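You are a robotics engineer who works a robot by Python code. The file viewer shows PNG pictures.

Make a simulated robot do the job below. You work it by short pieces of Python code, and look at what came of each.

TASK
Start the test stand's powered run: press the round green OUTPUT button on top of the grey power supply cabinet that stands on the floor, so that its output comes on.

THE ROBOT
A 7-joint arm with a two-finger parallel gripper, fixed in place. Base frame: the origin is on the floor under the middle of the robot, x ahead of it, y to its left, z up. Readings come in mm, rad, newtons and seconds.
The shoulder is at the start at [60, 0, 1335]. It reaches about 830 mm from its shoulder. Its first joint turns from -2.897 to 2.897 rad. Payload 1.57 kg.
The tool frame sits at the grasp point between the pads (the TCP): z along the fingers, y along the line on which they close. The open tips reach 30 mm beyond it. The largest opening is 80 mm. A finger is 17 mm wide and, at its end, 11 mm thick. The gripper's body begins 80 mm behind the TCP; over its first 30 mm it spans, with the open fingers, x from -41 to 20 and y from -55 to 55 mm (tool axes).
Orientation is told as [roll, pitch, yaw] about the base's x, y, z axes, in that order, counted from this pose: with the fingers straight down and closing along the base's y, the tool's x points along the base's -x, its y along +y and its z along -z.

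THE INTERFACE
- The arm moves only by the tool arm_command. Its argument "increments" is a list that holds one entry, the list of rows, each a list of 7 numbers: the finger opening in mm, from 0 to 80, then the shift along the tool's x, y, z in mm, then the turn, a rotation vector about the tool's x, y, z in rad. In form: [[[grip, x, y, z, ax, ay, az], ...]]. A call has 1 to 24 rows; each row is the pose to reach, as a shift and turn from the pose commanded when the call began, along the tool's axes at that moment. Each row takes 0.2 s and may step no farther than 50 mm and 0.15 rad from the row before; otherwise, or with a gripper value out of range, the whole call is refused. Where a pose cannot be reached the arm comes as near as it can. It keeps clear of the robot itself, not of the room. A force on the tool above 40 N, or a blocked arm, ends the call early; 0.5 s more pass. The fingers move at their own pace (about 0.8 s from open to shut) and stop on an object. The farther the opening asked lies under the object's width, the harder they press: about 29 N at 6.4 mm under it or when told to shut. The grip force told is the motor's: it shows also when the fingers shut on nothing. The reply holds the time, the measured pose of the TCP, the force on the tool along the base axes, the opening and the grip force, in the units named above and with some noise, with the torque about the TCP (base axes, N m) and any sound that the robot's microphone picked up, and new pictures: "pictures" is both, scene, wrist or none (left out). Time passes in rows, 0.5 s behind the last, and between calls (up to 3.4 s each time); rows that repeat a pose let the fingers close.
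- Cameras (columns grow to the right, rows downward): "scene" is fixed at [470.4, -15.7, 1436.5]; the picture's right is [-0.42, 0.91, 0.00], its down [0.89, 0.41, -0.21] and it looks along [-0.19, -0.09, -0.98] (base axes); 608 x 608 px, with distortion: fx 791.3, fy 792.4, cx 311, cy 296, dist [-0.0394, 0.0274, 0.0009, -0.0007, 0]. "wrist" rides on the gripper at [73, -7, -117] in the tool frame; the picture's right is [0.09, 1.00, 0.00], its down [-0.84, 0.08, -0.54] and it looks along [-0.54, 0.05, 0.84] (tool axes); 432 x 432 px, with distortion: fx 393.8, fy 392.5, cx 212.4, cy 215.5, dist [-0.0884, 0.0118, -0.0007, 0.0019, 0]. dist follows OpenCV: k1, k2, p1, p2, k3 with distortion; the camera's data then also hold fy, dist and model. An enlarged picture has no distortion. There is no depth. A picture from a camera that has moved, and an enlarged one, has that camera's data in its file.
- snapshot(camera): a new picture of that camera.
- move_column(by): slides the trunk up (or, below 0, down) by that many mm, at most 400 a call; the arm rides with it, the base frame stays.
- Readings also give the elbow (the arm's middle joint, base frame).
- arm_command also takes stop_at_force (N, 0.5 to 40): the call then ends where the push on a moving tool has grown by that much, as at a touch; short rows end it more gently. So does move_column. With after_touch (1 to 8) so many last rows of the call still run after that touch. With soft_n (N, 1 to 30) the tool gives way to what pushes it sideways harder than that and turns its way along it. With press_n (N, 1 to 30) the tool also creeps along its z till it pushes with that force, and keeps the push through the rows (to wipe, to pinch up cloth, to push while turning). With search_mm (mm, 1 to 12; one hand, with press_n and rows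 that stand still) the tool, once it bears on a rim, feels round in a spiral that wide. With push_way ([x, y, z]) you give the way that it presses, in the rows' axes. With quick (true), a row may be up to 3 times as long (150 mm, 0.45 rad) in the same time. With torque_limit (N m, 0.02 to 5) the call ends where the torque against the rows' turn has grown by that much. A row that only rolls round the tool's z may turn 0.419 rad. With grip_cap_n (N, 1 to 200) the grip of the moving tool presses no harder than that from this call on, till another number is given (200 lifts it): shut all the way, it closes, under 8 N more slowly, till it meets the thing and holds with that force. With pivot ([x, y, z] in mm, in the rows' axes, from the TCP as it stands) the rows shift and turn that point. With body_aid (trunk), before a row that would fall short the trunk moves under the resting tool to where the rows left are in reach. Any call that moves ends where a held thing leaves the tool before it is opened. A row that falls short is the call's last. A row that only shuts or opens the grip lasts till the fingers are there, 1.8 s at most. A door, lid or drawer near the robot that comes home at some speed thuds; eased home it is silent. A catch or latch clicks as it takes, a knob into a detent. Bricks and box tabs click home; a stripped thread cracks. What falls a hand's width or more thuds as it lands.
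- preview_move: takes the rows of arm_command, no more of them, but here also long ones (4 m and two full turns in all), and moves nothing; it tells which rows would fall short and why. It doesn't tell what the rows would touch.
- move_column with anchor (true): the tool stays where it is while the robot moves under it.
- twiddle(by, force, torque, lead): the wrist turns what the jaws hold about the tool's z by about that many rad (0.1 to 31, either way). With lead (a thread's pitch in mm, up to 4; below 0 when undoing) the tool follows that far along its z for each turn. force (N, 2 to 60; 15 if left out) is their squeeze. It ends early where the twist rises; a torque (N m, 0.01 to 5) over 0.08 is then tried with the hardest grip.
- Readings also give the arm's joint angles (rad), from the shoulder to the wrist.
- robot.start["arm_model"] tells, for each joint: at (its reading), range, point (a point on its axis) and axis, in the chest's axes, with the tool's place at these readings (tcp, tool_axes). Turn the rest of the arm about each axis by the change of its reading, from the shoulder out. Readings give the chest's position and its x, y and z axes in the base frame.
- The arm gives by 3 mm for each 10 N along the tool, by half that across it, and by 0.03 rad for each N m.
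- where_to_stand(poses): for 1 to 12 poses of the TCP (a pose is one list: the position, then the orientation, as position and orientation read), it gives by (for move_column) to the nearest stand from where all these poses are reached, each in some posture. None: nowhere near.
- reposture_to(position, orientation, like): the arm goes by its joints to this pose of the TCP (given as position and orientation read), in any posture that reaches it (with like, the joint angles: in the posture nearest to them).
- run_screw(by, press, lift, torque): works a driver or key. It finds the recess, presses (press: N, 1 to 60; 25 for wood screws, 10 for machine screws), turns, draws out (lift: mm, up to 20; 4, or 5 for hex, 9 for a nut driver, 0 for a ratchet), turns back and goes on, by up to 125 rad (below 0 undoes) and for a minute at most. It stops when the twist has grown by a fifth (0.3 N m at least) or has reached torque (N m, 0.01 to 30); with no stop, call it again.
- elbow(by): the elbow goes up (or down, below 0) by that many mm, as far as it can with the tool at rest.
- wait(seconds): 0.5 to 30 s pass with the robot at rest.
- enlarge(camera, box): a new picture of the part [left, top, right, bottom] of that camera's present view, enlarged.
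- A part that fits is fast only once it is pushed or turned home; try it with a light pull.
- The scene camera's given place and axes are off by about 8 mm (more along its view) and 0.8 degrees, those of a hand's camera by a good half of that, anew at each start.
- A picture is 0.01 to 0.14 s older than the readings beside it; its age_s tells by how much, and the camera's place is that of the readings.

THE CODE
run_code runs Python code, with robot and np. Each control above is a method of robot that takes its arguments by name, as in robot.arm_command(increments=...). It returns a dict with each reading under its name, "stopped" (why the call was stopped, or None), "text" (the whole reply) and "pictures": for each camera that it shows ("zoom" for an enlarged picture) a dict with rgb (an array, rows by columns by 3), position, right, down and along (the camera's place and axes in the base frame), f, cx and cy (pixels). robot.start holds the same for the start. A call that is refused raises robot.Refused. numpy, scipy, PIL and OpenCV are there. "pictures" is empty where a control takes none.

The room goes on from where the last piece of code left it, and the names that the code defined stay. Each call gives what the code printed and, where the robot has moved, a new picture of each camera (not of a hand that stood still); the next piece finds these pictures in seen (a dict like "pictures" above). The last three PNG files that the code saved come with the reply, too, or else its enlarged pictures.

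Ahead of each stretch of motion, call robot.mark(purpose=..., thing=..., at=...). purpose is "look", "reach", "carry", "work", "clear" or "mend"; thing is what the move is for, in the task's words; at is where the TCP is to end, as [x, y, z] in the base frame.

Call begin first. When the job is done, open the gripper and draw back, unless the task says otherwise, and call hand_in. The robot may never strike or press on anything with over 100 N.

Request:
begin()

```text
The code runs in /workdir/runs/start0.
t: 0.0
position: [304.9, -149.8, 902.9]
orientation: [0.001, 0.0, -0.001]
ft_force: [-0.6, 0.0, 0.6]
ft_torque: [-0.03, -0.01, -0.01]
gripper_width: 79.8
grasp_force: 0.0
joint angles: [0.44, -0.098, 0.099, 2.091, 0.01, -1.993, -0.534]
elbow: [58.5, 0.4, 1034.6]
trunk travel left (down, up): [-710.0, 280.0]
chest position: [1.1, -0.3, 1334.5]
chest axes: [[1.0, 0.0, 0.0], [0.0, 1.0, 0.0], [0.0, 0.0, 1.0]]
at 0 s; pictures: scene, wrist
```

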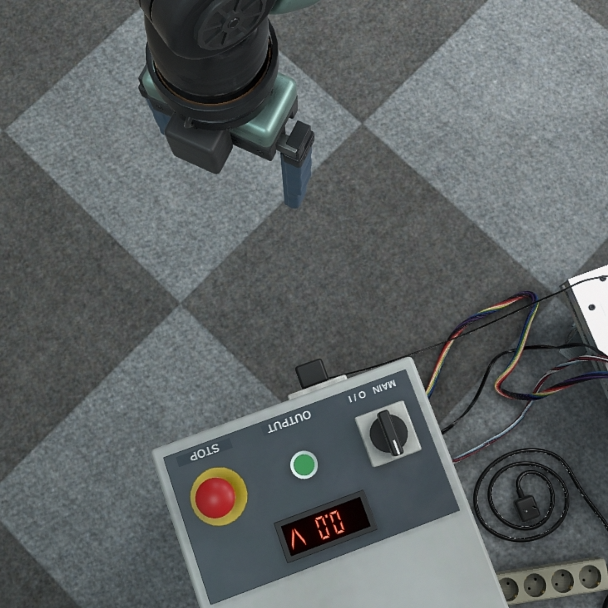

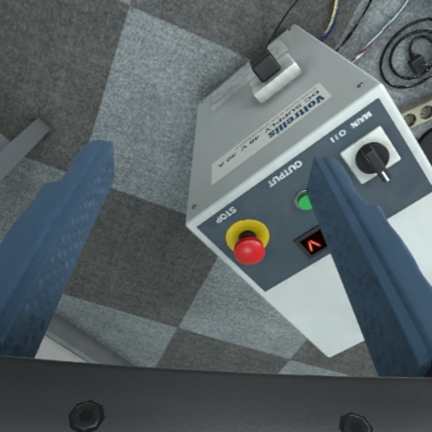

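```python
from PIL import Image
print(robot.start.keys())
for k,v in robot.start['pictures'].items():
    print(k,{a:b for a,b in v.items() if a!='rgb'})
print(robot.start['arm_model'])
z1=robot.enlarge(camera='scene',box=[140,330,480,608])
z2=robot.enlarge(camera='wrist',box=[180,80,432,332])
z3=robot.enlarge(camera='scene',box=[254,415,354,515])
for i,z in enumerate([z1,z2,z3]):
    p=z['pictures']['zoom']
    print({a:b for a,b in p.items() if a!='rgb'},p['rgb'].shape)
    Image.fromarray(p['rgb']).save(f'z{i}.png')
```

```text
dict_keys(['stopped', 'text', 't', 'position', 'orientation', 'ft_force', 'ft_torque', 'gripper_width', 'grasp_force', 'joint angles', 'elbow', 'trunk travel left (down, up)', 'chest position', 'chest axes', 'pictures', 'arm_model'])
scene {'position': array([ 470.4,  -15.7, 1436.5]), 'right': array([-0.422 ,  0.9066,  0.    ]), 'down': array([ 0.8865,  0.4127, -0.2091]), 'along': array([-0.1896, -0.0883, -0.9779]), 'f': 791.3, 'cx': 311.0, 'cy': 296.0, 'fy': 792.4, 'dist': array([-0.0394,  0.0274,  0.0009, -0.0007,  0.    ]), 'model': 'radial', 'age_s': 0.072}
wrist {'position': array([ 231.6, -155.9, 1020.6]), 'right': array([-8.990e-02,  9.959e-01, -6.000e-04]), 'down': array([0.8373, 0.076 , 0.5413]), 'along': array([ 0.5391,  0.0482, -0.8408]), 'f': 393.8, 'cx': 212.4, 'cy': 215.5, 'fy': 392.5, 'dist': array([-0.0884,  0.0118, -0.0007,  0.0019,  0.    ]), 'model': 'radial', 'age_s': 0.051}
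{'at': [0.44052, -0.09844, 0.09896, 2.09073, 0.011, -1.99264, -0.53372], 'range': [[-2.86234, 2.86234], [-1.15192, 2.16421], [-2.56563, 2.56563], [0.03491, 2.56563], [-2.86234, 2.86234], [-2.00713, 2.00713], [-3.00197, 3.00197]], 'point': [[60.0, 0.0, 90.0], [60.0, 0.0, 0.0], [52.0, 3.8, -89.6], [59.1, -2.9, -301.5], [145.0, -54.1, -289.8], [305.1, -148.9, -206.2], [305.1, -148.9, -276.2]], 'axis': [[0.0, 0.0, -1.0], [-0.4264, -0.9045, 0.0], [-0.0889, 0.0419, -0.9952], [-0.5132, -0.8582, 0.0097], [0.785, -0.4648, 0.4095], [-0.5094, -0.8606, -0.0003], [0.0002, 0.0002, -1.0]], 'slides': [False, False, False, False, False, False, False], 'tcp': [305.2, -148.9, -431.2], 'tool_axes': [[-1.0, 0.0007, -0.0002], [0.0007, 1.0, 0.0002], [0.0002, 0.0002, -1.0]]}
{'position': array([ 470.4,  -15.7, 1436.5]), 'right': array([-0.422 ,  0.9066,  0.    ]), 'down': array([ 0.8865,  0.4127, -0.2091]), 'along': array([-0.1896, -0.0883, -0.9779]), 'f': 1406.1, 'cx': 305.4, 'cy': 44.9, 'age_s': 0.072} (608, 608, 3)
{'position': array([ 231.6, -155.9, 1020.6]), 'right': array([-8.990e-02,  9.959e-01, -6.000e-04]), 'down': array([0.8373, 0.076 , 0.5413]), 'along': array([ 0.5391,  0.0482, -0.8408]), 'f': 649.7, 'cx': 55.5, 'cy': 232.2, 'age_s': 0.051} (432, 432, 3)
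{'position': array([ 470.4,  -15.7, 1436.5]), 'right': array([-0.422 ,  0.9066,  0.    ]), 'down': array([ 0.8865,  0.4127, -0.2091]), 'along': array([-0.1896, -0.0883, -0.9779]), 'f': 4797.0, 'cx': 346.1, 'cy': -720.8, 'age_s': 0.072} (608, 608, 3)
at 0 s; pictures: z0.png, z1.png, z2.png
```

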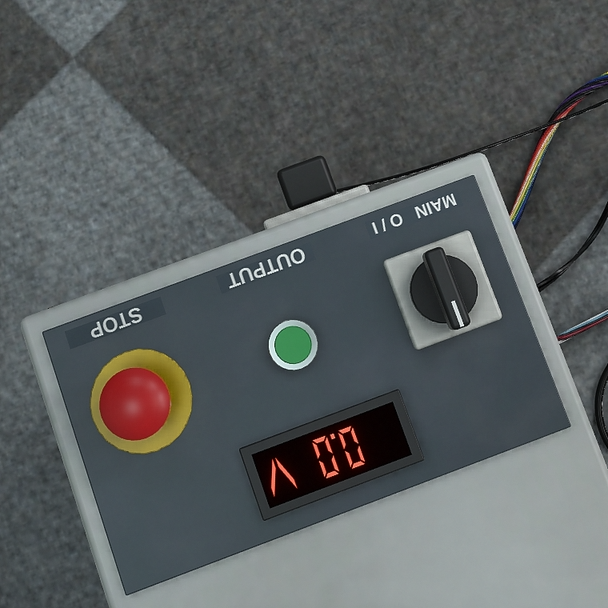

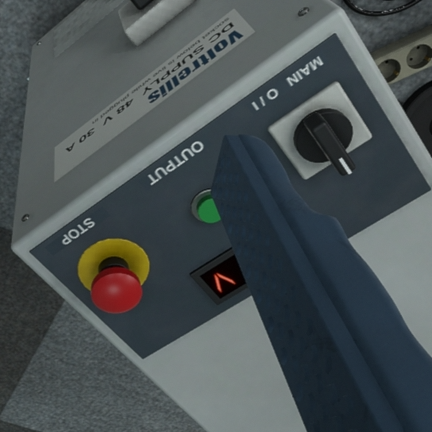

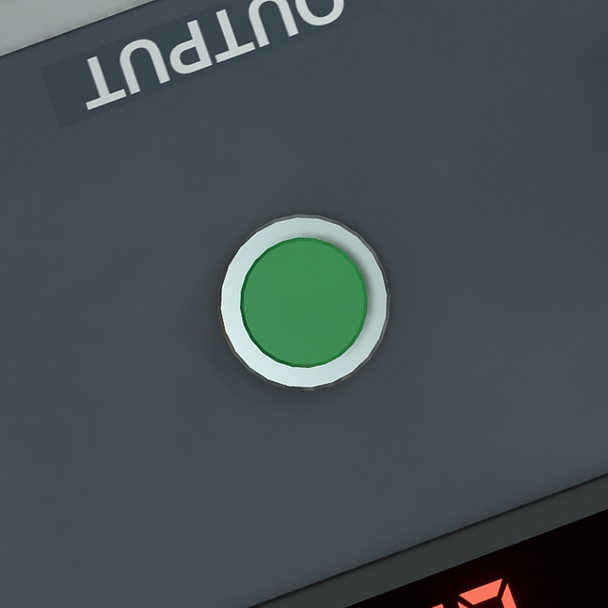

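```python
import cv2
def ray(p,u,v):
    if 'dist' in p:
        K=np.array([[p['f'],0,p['cx']],[0,p['fy'],p['cy']],[0,0,1]])
        x,y=cv2.undistortPoints(np.array([[[u,v]]],float),K,np.array(p['dist']))[0,0]
    else:
        x,y=(u-p['cx'])/p['f'],(v-p['cy'])/p['f']
    d=x*p['right']+y*p['down']+p['along']
    return np.array(p['position']),d/np.linalg.norm(d)
def tri(rs):
    A=np.zeros((3,3));b=np.zeros(3)
    for o,d in rs:
        M=np.eye(3)-np.outer(d,d);A+=M;b+=M@o
    X=np.linalg.solve(A,b)
    return X,[np.linalg.norm(np.cross(X-o,d)) for o,d in rs]
S=z1['pictures']['zoom'];W=z2['pictures']['zoom']
pairs={'green':((293,345),(211,209)),'red':((134,403),(116,290)),'panelTL':((42,331),(29,251)),'panelTR':((474,175),(336,33)),'panelBL':((126,595),(143,358)),'panelBR':((570,426),(431,188)),'swTL':((384,260),(268,129)),'swTR':((470,230),(335,82)),'swBR':((502,317),(372,137)),'swBL':((415,349),(304,180))}
for k,(a,b) in pairs.items():
    X,e=tri([ray(S,*a),ray(W,*b)]);print(k,X.round(1),np.round(e,1))
for i,(c,b) in enumerate([('scene',[408,230,608,430]),('wrist',[190,20,350,180]),('wrist',[300,0,432,132])]):
    p=robot.enlarge(camera=c,box=b)['pictures']['zoom']
    Image.fromarray(p['rgb']).save(f'y{i}.png')
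```

```text
green [471.5 -19.8 600.1] [3.1 3.1]
red [537.9 -85.6 622.1] [4.4 4.4]
panelTL [ 526.8 -155.1  593.7] [4.5 4.5]
panelTR [335.7  35.  595. ] [1.7 1.7]
panelBL [636.9 -45.1 590.2] [5. 5.]
panelBR [444.7 145.5 589.4] [3. 3.]
swTL [404.6   7.3 597.9] [2.2 2.2]
swTR [367.4  45.4 595.1] [1. 1.]
swBR [405.2  83.7 595.2] [2.2 2.2]
swBL [443.5  45.3 595.3] [2.7 2.7]
at 0 s; pictures: y0.png, y1.png, y2.png
```

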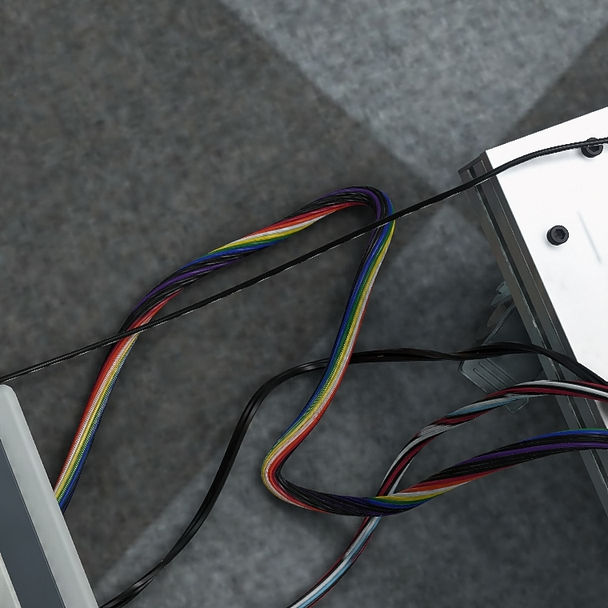

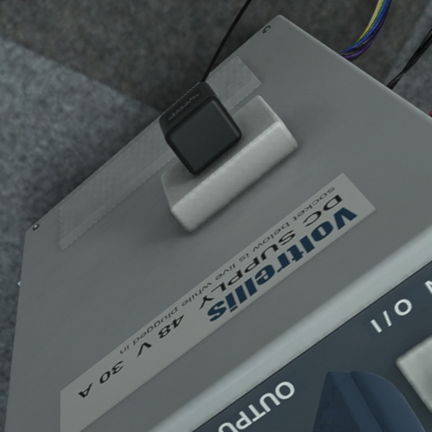

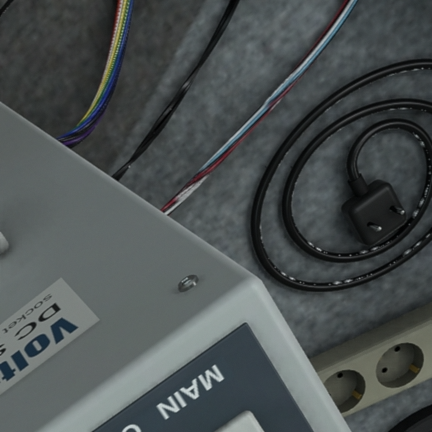

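```python
r=robot.where_to_stand(poses=[[471,-20,720,0,0,0],[471,-20,610,0,0,0]])
print(r['text'])
from scipy.spatial.transform import Rotation as Rot
R0=np.diag([-1.,1,-1])
def Rof(o): return Rot.from_euler('xyz',o).as_matrix()@R0
p0=np.array(robot.start['position'])
d=R0.T@(np.array([471,-20,710])-p0); d2=R0.T@(np.array([471,-20,615])-p0)
print(robot.preview_move(increments=[[[0,*d,0,0,0],[0,*d2,0,0,0]]])['text'])
```

```text
by: -300.0
would fall short: row 2 (row 2: the arm is stretched; short by 53.0 mm and 0.0 rad; the last pose is in reach with the trunk moved by -150.0 mm; with body_aid the robot looks for a place from which the rows are in reach)
at 0 s; pictures: scene, wrist
```

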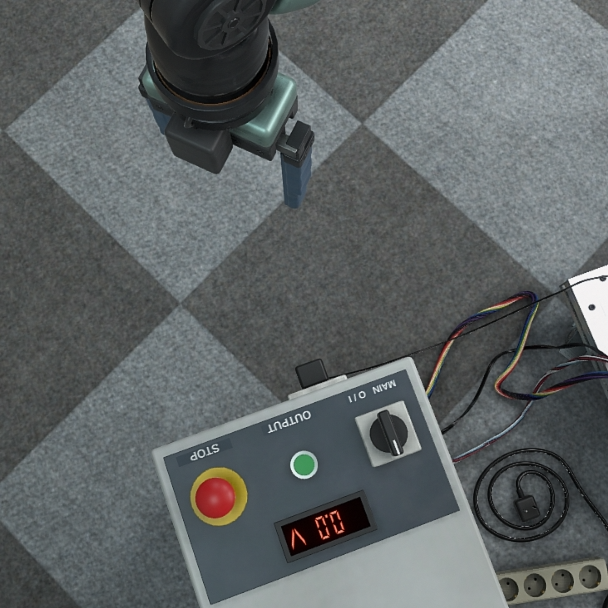

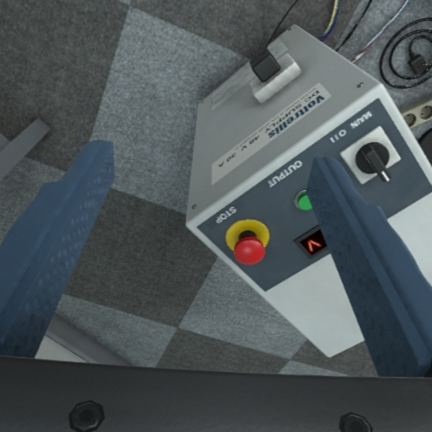

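```python
robot.mark(purpose='reach',thing='green OUTPUT button',at=[305,-150,733])
r=robot.move_column(by=-170)
print(r['text'])
w1=robot.snapshot(camera='wrist')['pictures']['wrist']
print({a:b for a,b in w1.items() if a!='rgb'})
p0=np.array(r['position'])
d=R0.T@(np.array([471,-20,690])-p0); d2=R0.T@(np.array([471,-20,610])-p0)
print(robot.preview_move(increments=[[[0,*d,0,0,0],[0,*d2,0,0,0]]])['text'])
```

```text
t: 2.7
position: [304.3, -148.3, 733.4]
orientation: [0.001, -0.002, -0.001]
ft_force: [-0.5, 0.2, -0.2]
ft_torque: [0.0, 0.01, -0.01]
gripper_width: 79.8
grasp_force: 0.1
joint angles: [0.433, -0.099, 0.106, 2.094, 0.012, -1.995, -0.534]
elbow: [59.5, -3.4, 862.9]
trunk travel left (down, up): [-540.0, 450.0]
chest position: [0.3, -0.3, 1163.8]
chest axes: [[1.0, 0.0, 0.0], [0.0, 1.0, 0.0], [0.0, 0.0, 1.0]]
{'position': array([ 231.4, -155.6,  850.4]), 'right': array([-9.280e-02,  9.957e-01,  3.000e-04]), 'down': array([0.8363, 0.0778, 0.5428]), 'along': array([ 0.5404,  0.0506, -0.8399]), 'f': 393.8, 'cx': 212.4, 'cy': 215.5, 'fy': 392.5, 'dist': array([-0.0884,  0.0118, -0.0007,  0.0019,  0.    ]), 'model': 'radial', 'age_s': 0.048}
every row is in reach
at 3 s; pictures: scene, wrist
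```

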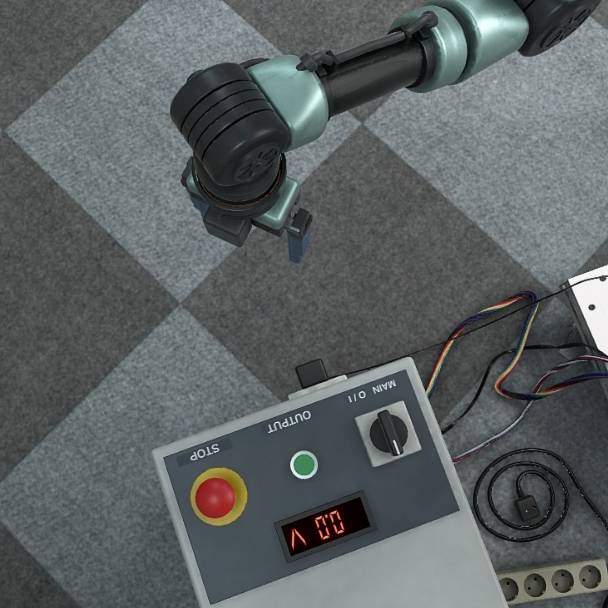

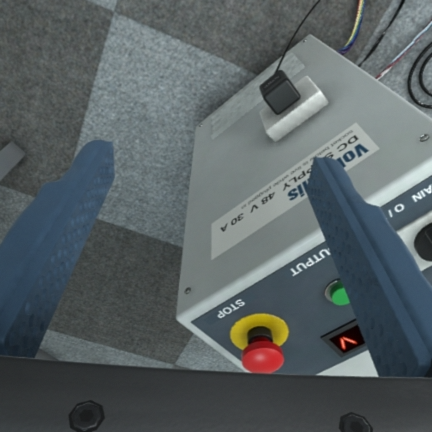

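```python
W1=robot.enlarge(camera='wrist',box=[170,200,400,430])['pictures']['zoom']
W1b=robot.enlarge(camera='wrist',box=[302,256,374,328])['pictures']['zoom']
Image.fromarray(W1['rgb']).resize((864,864),Image.BICUBIC).save('a.png');Image.fromarray(W1b['rgb']).resize((864,864),Image.BICUBIC).save('b.png')
```

```text
at 3 s; pictures: a.png, b.png
```

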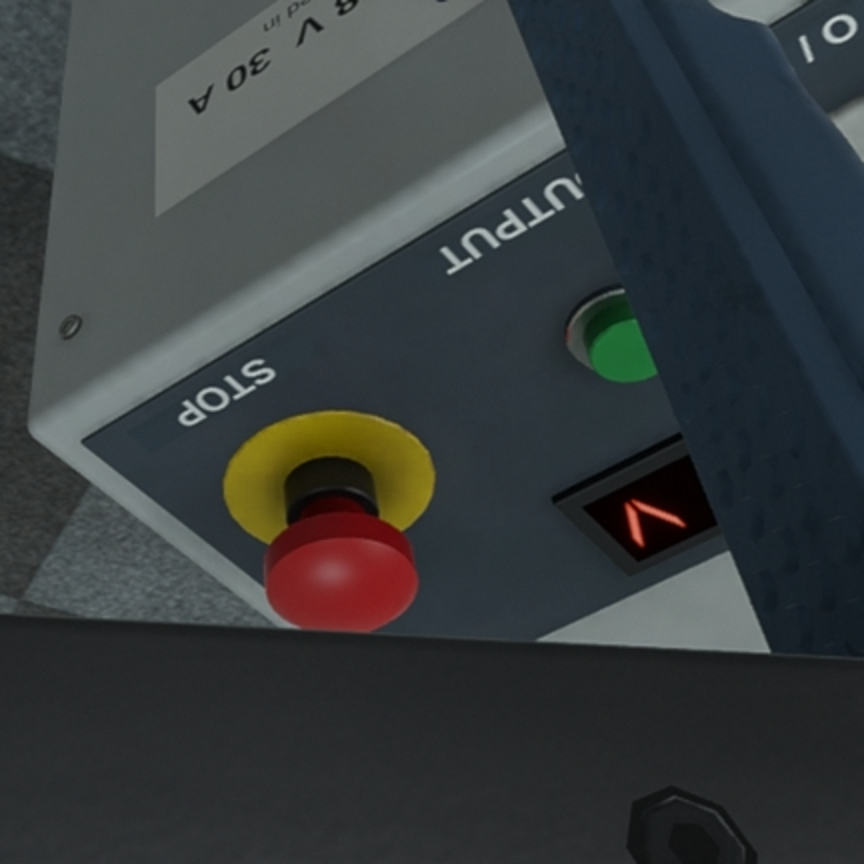

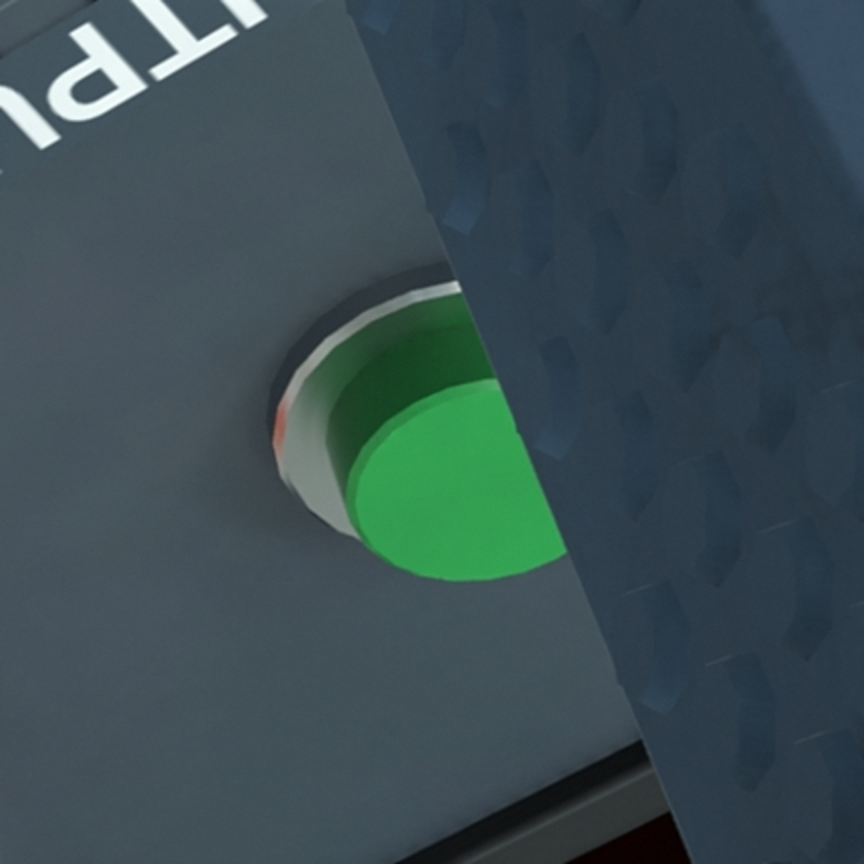

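```python
S2=z3['pictures']['zoom']
rs=[ray(S2,304,302),ray(W,211,209),ray(W1b,486/2,480/2)]
print(tri(rs),tri(rs[1:]),tri([rs[0],rs[2]]))
print('TL',tri([ray(W,29,251),ray(W1,81/2,441/2)]),tri([ray(S,42,331),ray(W1,81/2,441/2)]))
def sm(s): return 3*s*s-2*s**3
tgt=np.array([471,-20,687.])
p0=np.array(r['position']);Rc=Rof(r['orientation'])
n=10;rows=[]
for i in range(1,n+1):
    s=sm(i/n)
    p=p0+(tgt-p0)*np.array([s,s,s**2])
    rows.append([max(0,80*(1-i/6)),*(Rc.T@(p-p0)),0,0,0])
robot.mark(purpose='reach',thing='green OUTPUT button',at=tgt.tolist())
r=robot.arm_command(increments=[rows])
print(r['text'])
```

```text
(array([470.90297535, -18.49691118, 598.44634392]), [np.float64(4.474259436079514), np.float64(1.811014685493343), np.float64(2.919923160143994)]) (array([473.09383676, -14.62888989, 594.04720194]), [np.float64(0.6178484171625136), np.float64(0.6178484171625556)]) (array([471.08354868, -19.33345697, 597.86746862]), [np.float64(3.659995952317636), np.float64(3.6599959523176233)])
TL (array([ 534.93699099, -149.90867556,  579.13699414]), [np.float64(0.7599527476211446), np.float64(0.7599527476210863)]) (array([ 527.38532812, -154.85323022,  587.78823563]), [np.float64(5.706761271584072), np.float64(5.706761271584097)])
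t: 5.2
position: [471.2, -20.6, 688.3]
orientation: [0.001, -0.002, -0.001]
ft_force: [-0.3, 0.0, -0.7]
ft_torque: [0.04, -0.03, 0.02]
gripper_width: 0.0
grasp_force: 19.9
joint angles: [0.148, 0.279, -0.124, 1.484, 0.035, -1.759, -0.023]
elbow: [170.4, -12.3, 885.3]
joints allow a turn about the tool's z of: [3.142, -3.142]
trunk travel left (down, up): [-540.0, 450.0]
chest position: [0.3, -0.3, 1163.7]
chest axes: [[1.0, 0.0, 0.0], [0.0, 1.0, 0.0], [0.0, 0.0, 1.0]]
at 5 s; pictures: scene, wrist
```

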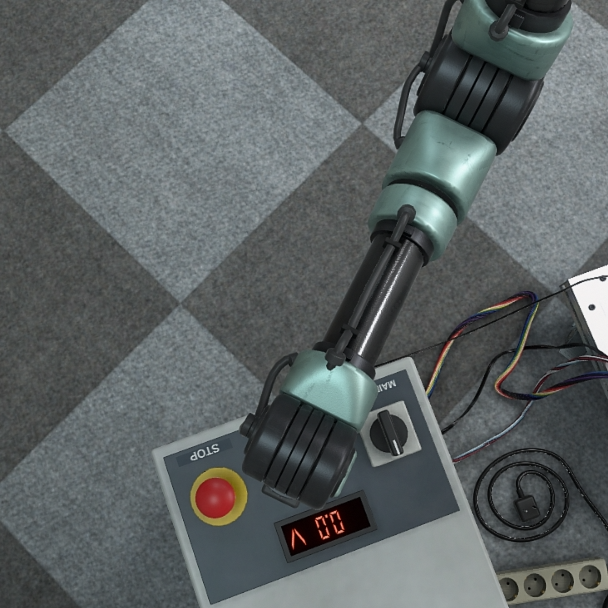

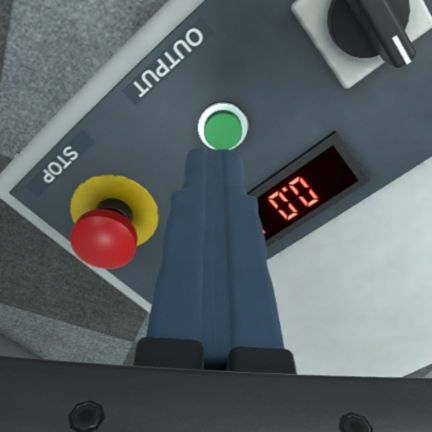

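```python
W2=robot.enlarge(camera='wrist',box=[165,90,273,198])['pictures']['zoom']
Image.fromarray(W2['rgb']).resize((864,864),Image.BICUBIC).save('a.png')
def proj(p,X):
    d=np.array(X)-p['position'];z=d@p['along']
    return np.array([p['cx']+p['f']*(d@p['right'])/z,p['cy']+p['f']*(d@p['down'])/z])
w2=seen['wrist']
rg=ray(w2,223,130.5)
print(tri([rg,rs[1],rs[2]]),tri([rg,rs[2]]),tri([rg,rs[0]]))
Rc=Rof(r['orientation']);p0=np.array(r['position'])
print(W2['position'],Rc.T@(W2['position']-p0))
for q in [[8.5,0,30],[8.5,11,30],[8.5,-11,30],[0,0,30]]:
    print(q,proj(W2,p0+Rc@np.array(q))*2)
```

```text
(array([476.45759751, -13.19517333, 590.36107523]), [np.float64(1.189702644861544), np.float64(1.019871370909926), np.float64(1.113727093927184)]) (array([476.77553052, -12.90128039, 590.69370537]), [np.float64(1.024937589605744), np.float64(1.024937589605802)]) (array([472.20258233, -18.52325315, 606.95707835]), [np.float64(3.9475319366530597), np.float64(3.9475319366530597)])
[398.2 -26.7 804.1] [  72.76211767   -6.05704811 -115.95187105]
[8.5, 0, 30] [387.93141889 517.80604666]
[8.5, 11, 30] [602.81805233 536.14366996]
[8.5, -11, 30] [171.60085084 499.34520336]
[0, 0, 30] [372.88901135 667.68890594]
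at 5 s; pictures: a.png
```

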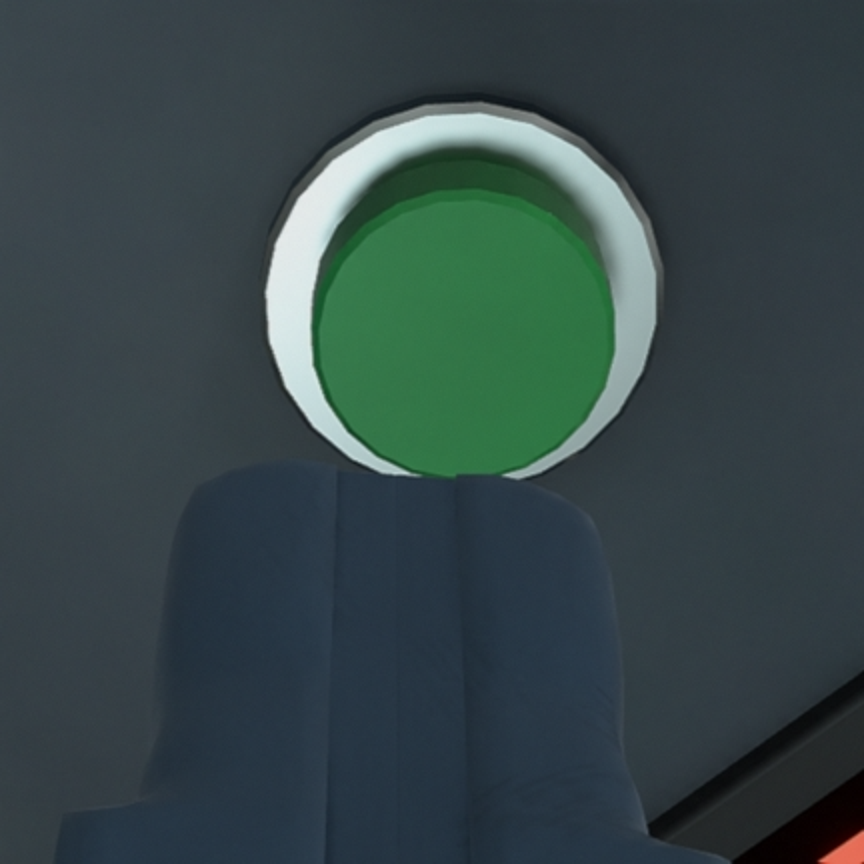

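```python
from scipy.optimize import least_squares
W2f=robot.enlarge(camera='wrist',box=[0,0,432,432])['pictures']['zoom']
obs={'green':[(S2,'s',304,302,3),(W,'w',211,209,2),(W1b,'w',243,240,4),(W2,'w',231.5,166.5,1.5)],
'TL':[(S,'s',42,331,1),(W,'w',29,251,1),(W1,'w',40.5,220.5,1),(w2,'w',9,192,1)],
'TR':[(S,'s',474,175,1),(W,'w',336,33,1)],
'BL':[(S,'s',126,595,1),(W,'w',143,358,1)],
'swBL':[(S,'s',415,349,1.5),(W,'w',304,180,1.5),(w2,'w',346,88,1.5)],
'dispTL':[(S,'s',239,448,1.5),(W,'w',190,275,1.5),(W1,'w',276.5,251,1.5)],
'dispTR':[(S,'s',398,391,1.5),(w2,'w',337,133,1.5)],
'dispBR':[(S,'s',424,461,1.5),(w2,'w',368,179,1.5)],
}
names=list(obs)
def nrm(p,u,v):
    o,d=ray(p,u,v);z=d@p['along'];return np.array([d@p['right']/z,d@p['down']/z])
def pr(p,e,X):
    M=np.stack([p['right'],p['down'],p['along']])
    c=Rot.from_rotvec(e[3:]).apply(M@(X-p['position'])-e[:3]);return c[:2]/c[2]
X0=np.array([tri([ray(o[0],o[2],o[3]) for o in obs[k]])[0] for k in names])
def res(x,usetip):
    es,ew=x[:6],x[6:12];X=x[12:].reshape(-1,3)
    out=[*(es/np.array([5,5,8,.008,.008,.008])),*(ew/np.array([3,3,4,.005,.005,.005]))]
    for k,Xi in zip(names,X):
        for p,c,u,v,s in obs[k]:
            out+=list((pr(p,es if c=='s' else ew,Xi)-nrm(p,u,v))/np.hypot(s/p['f'],0.0015 if c=='w' else 0))
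    out+=[(X[1,2]-X[2,2])/.5,(X[1,2]-X[3,2])/.5]
    if usetip: out+=list((pr(W2,ew,p0+Rc@np.array([8.5,0,30]))-nrm(W2,199,238))/np.array([.004,.008]))
    return np.array(out)
for ut in (0,1):
    s=least_squares(res,np.r_[np.zeros(12),X0.ravel()],args=(ut,),x_scale='jac')
    C=np.linalg.inv(s.jac.T@s.jac)
    print(s.cost,s.x[:12].round(3));print(dict(zip(names,s.x[12:].reshape(-1,3).round(1).tolist())),np.sqrt(np.diag(C))[12:15])
```

```text
4.227253756000695 [ 1.612e+00  2.896e+00  1.904e+00  6.000e-03 -4.000e-03  4.000e-03
 -8.860e-01 -3.690e-01 -1.463e+00  1.000e-03  3.000e-03 -8.000e-03]
{'green': [477.3, -14.6, 591.4], 'TL': [533.5, -152.5, 581.4], 'TR': [339.2, 42.2, 581.4], 'BL': [644.7, -41.2, 581.4], 'swBL': [448.8, 51.9, 584.3], 'dispTL': [543.8, -17.6, 584.9], 'dispTR': [475.0, 52.8, 585.2], 'dispBR': [505.1, 82.9, 581.1]} [3.14589336 2.89419489 3.79937107]
4.562689263419529 [ 1.556e+00  3.540e+00  1.203e+00  7.000e-03 -4.000e-03  4.000e-03
 -3.660e-01  1.648e+00 -9.650e-01  1.000e-03  3.000e-03 -8.000e-03]
{'green': [479.2, -13.9, 592.2], 'TL': [535.5, -151.8, 582.2], 'TR': [341.2, 42.8, 582.2], 'BL': [646.6, -40.5, 582.2], 'swBL': [450.7, 52.5, 585.1], 'dispTL': [545.7, -16.8, 585.7], 'dispTR': [477.0, 53.5, 586.0], 'dispBR': [507.0, 83.6, 581.9]} [1.90774664 0.77497268 3.66623366]
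at 5 s; pictures: 020_zoom.png
```

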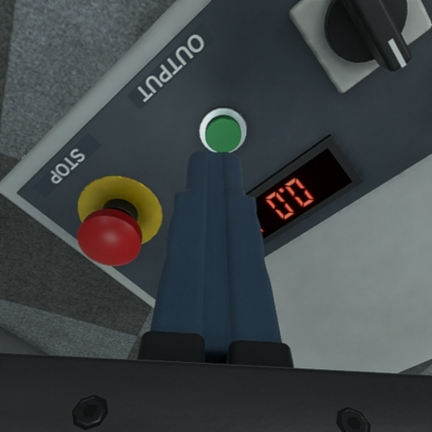

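```python
tgt=np.array([478.5,-14,636.])
p0=np.array(r['position']);Rc=Rof(r['orientation'])
n=5;rows=[]
for i in range(1,n+1):
    s=sm(i/n);sx=sm(min(1,i/(n-1)))
    rows.append([0,*(Rc.T@((tgt-p0)*np.array([sx,sx,s]))),0,0,0])
robot.mark(purpose='reach',thing='green OUTPUT button',at=tgt.tolist())
r=robot.arm_command(increments=[rows])
print(r['text'])
robot.mark(purpose='work',thing='green OUTPUT button',at=[478.5,-14,615])
rows=[[0,0,0,1.25*i,0,0,0] for i in range(1,23)]
r=robot.arm_command(increments=[rows],stop_at_force=9)
print(r['text'])
```

```text
t: 6.6
position: [480.1, -14.4, 635.5]
orientation: [0.002, -0.002, -0.001]
ft_force: [0.2, -0.2, -0.3]
ft_torque: [0.01, -0.02, -0.02]
gripper_width: 0.0
grasp_force: 20.1
joint angles: [0.127, 0.307, -0.129, 1.272, 0.04, -1.576, -0.003]
elbow: [181.4, -11.6, 888.7]
joints allow a turn about the tool's z of: [3.142, -3.142]
trunk travel left (down, up): [-540.0, 450.0]
chest position: [0.3, -0.3, 1163.7]
chest axes: [[1.0, 0.0, 0.0], [0.0, 1.0, 0.0], [0.0, 0.0, 1.0]]
t: 10.7
position: [479.1, -14.8, 620.2]
orientation: [0.002, -0.002, -0.001]
ft_force: [0.4, 1.0, 2.9]
ft_torque: [-0.01, 0.07, -0.04]
gripper_width: 0.0
grasp_force: 20.5
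joint angles: [0.126, 0.312, -0.127, 1.213, 0.04, -1.522, -0.005]
elbow: [180.1, -12.1, 887.4]
joints allow a turn about the tool's z of: [3.142, -3.142]
trunk travel left (down, up): [-540.0, 450.0]
chest position: [0.0, -0.3, 1163.7]
chest axes: [[1.0, 0.0, 0.0003], [0.0, 1.0, 0.0], [-0.0003, 0.0, 1.0]]
heard: click
stopped in row 18: the force on the tool changed by as much as was asked; the commanded pose now lies on the row's line, as far along as the tool got
at 11 s; pictures: scene, wrist
```

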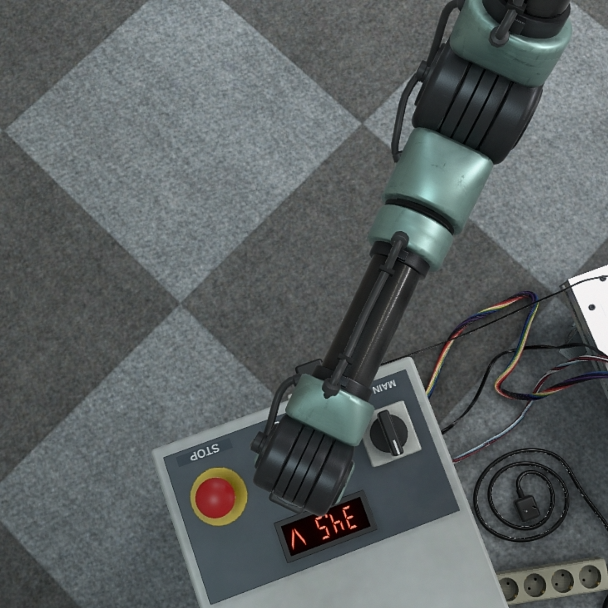

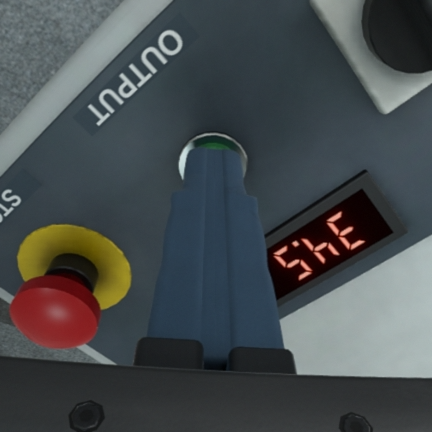

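```python
p0=np.array(r['position']);Rc=Rof(r['orientation'])
tgt=p0+np.array([-50,-10,150.])
n=10;rows=[]
for i in range(1,n+1):
    s=sm(i/n);sx=sm(max(0,(i-3)/(n-3)))
    rows.append([float(np.clip(80*(i-4)/5,0,80)),*(Rc.T@((tgt-p0)*np.array([sx,sx,s]))),0,0,0])
robot.mark(purpose='clear',thing='green OUTPUT button',at=tgt.tolist())
r=robot.arm_command(increments=[rows])
print(r['text'])
p=robot.enlarge(camera='scene',box=[140,330,480,608])['pictures']['zoom']
Image.fromarray(p['rgb']).rotate(180).save('end.png')
```

```text
t: 13.5
position: [429.6, -24.1, 767.6]
orientation: [0.002, 0.001, -0.003]
ft_force: [-0.6, 0.4, -0.2]
ft_torque: [-0.01, 0.02, -0.01]
gripper_width: 80.2
grasp_force: 0.0
joint angles: [0.949, 0.368, -1.07, 1.852, 0.358, -2.011, 0.251]
elbow: [153.1, -83.4, 890.0]
joints allow a turn about the tool's z of: [2.618, -3.84]
trunk travel left (down, up): [-540.0, 450.0]
chest position: [0.2, -0.3, 1164.0]
chest axes: [[1.0, 0.0, 0.0001], [0.0, 1.0, 0.0], [-0.0001, 0.0, 1.0]]
at 14 s; pictures: scene, wrist, end.png
```

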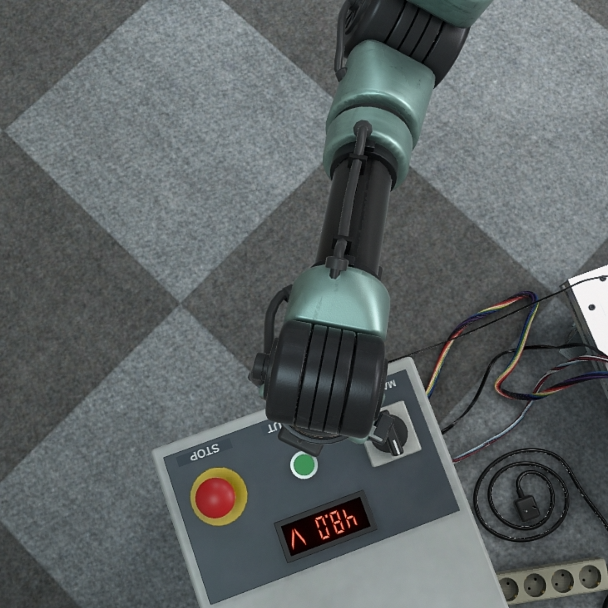

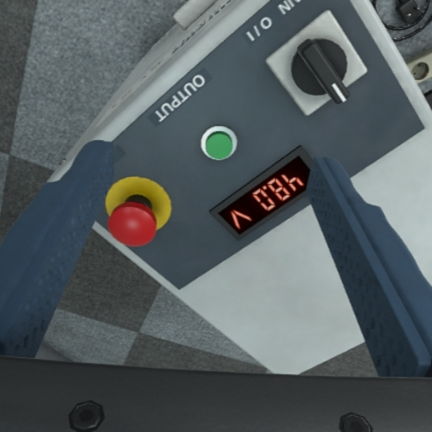

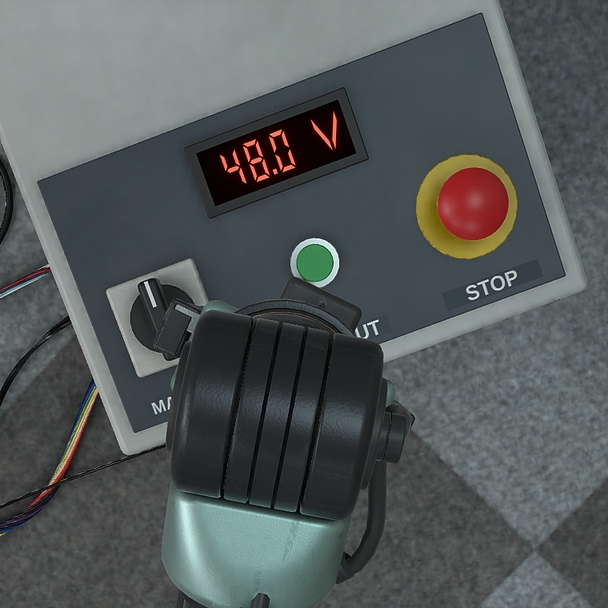

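Request:
hand_in()

```text
Handed in.
```

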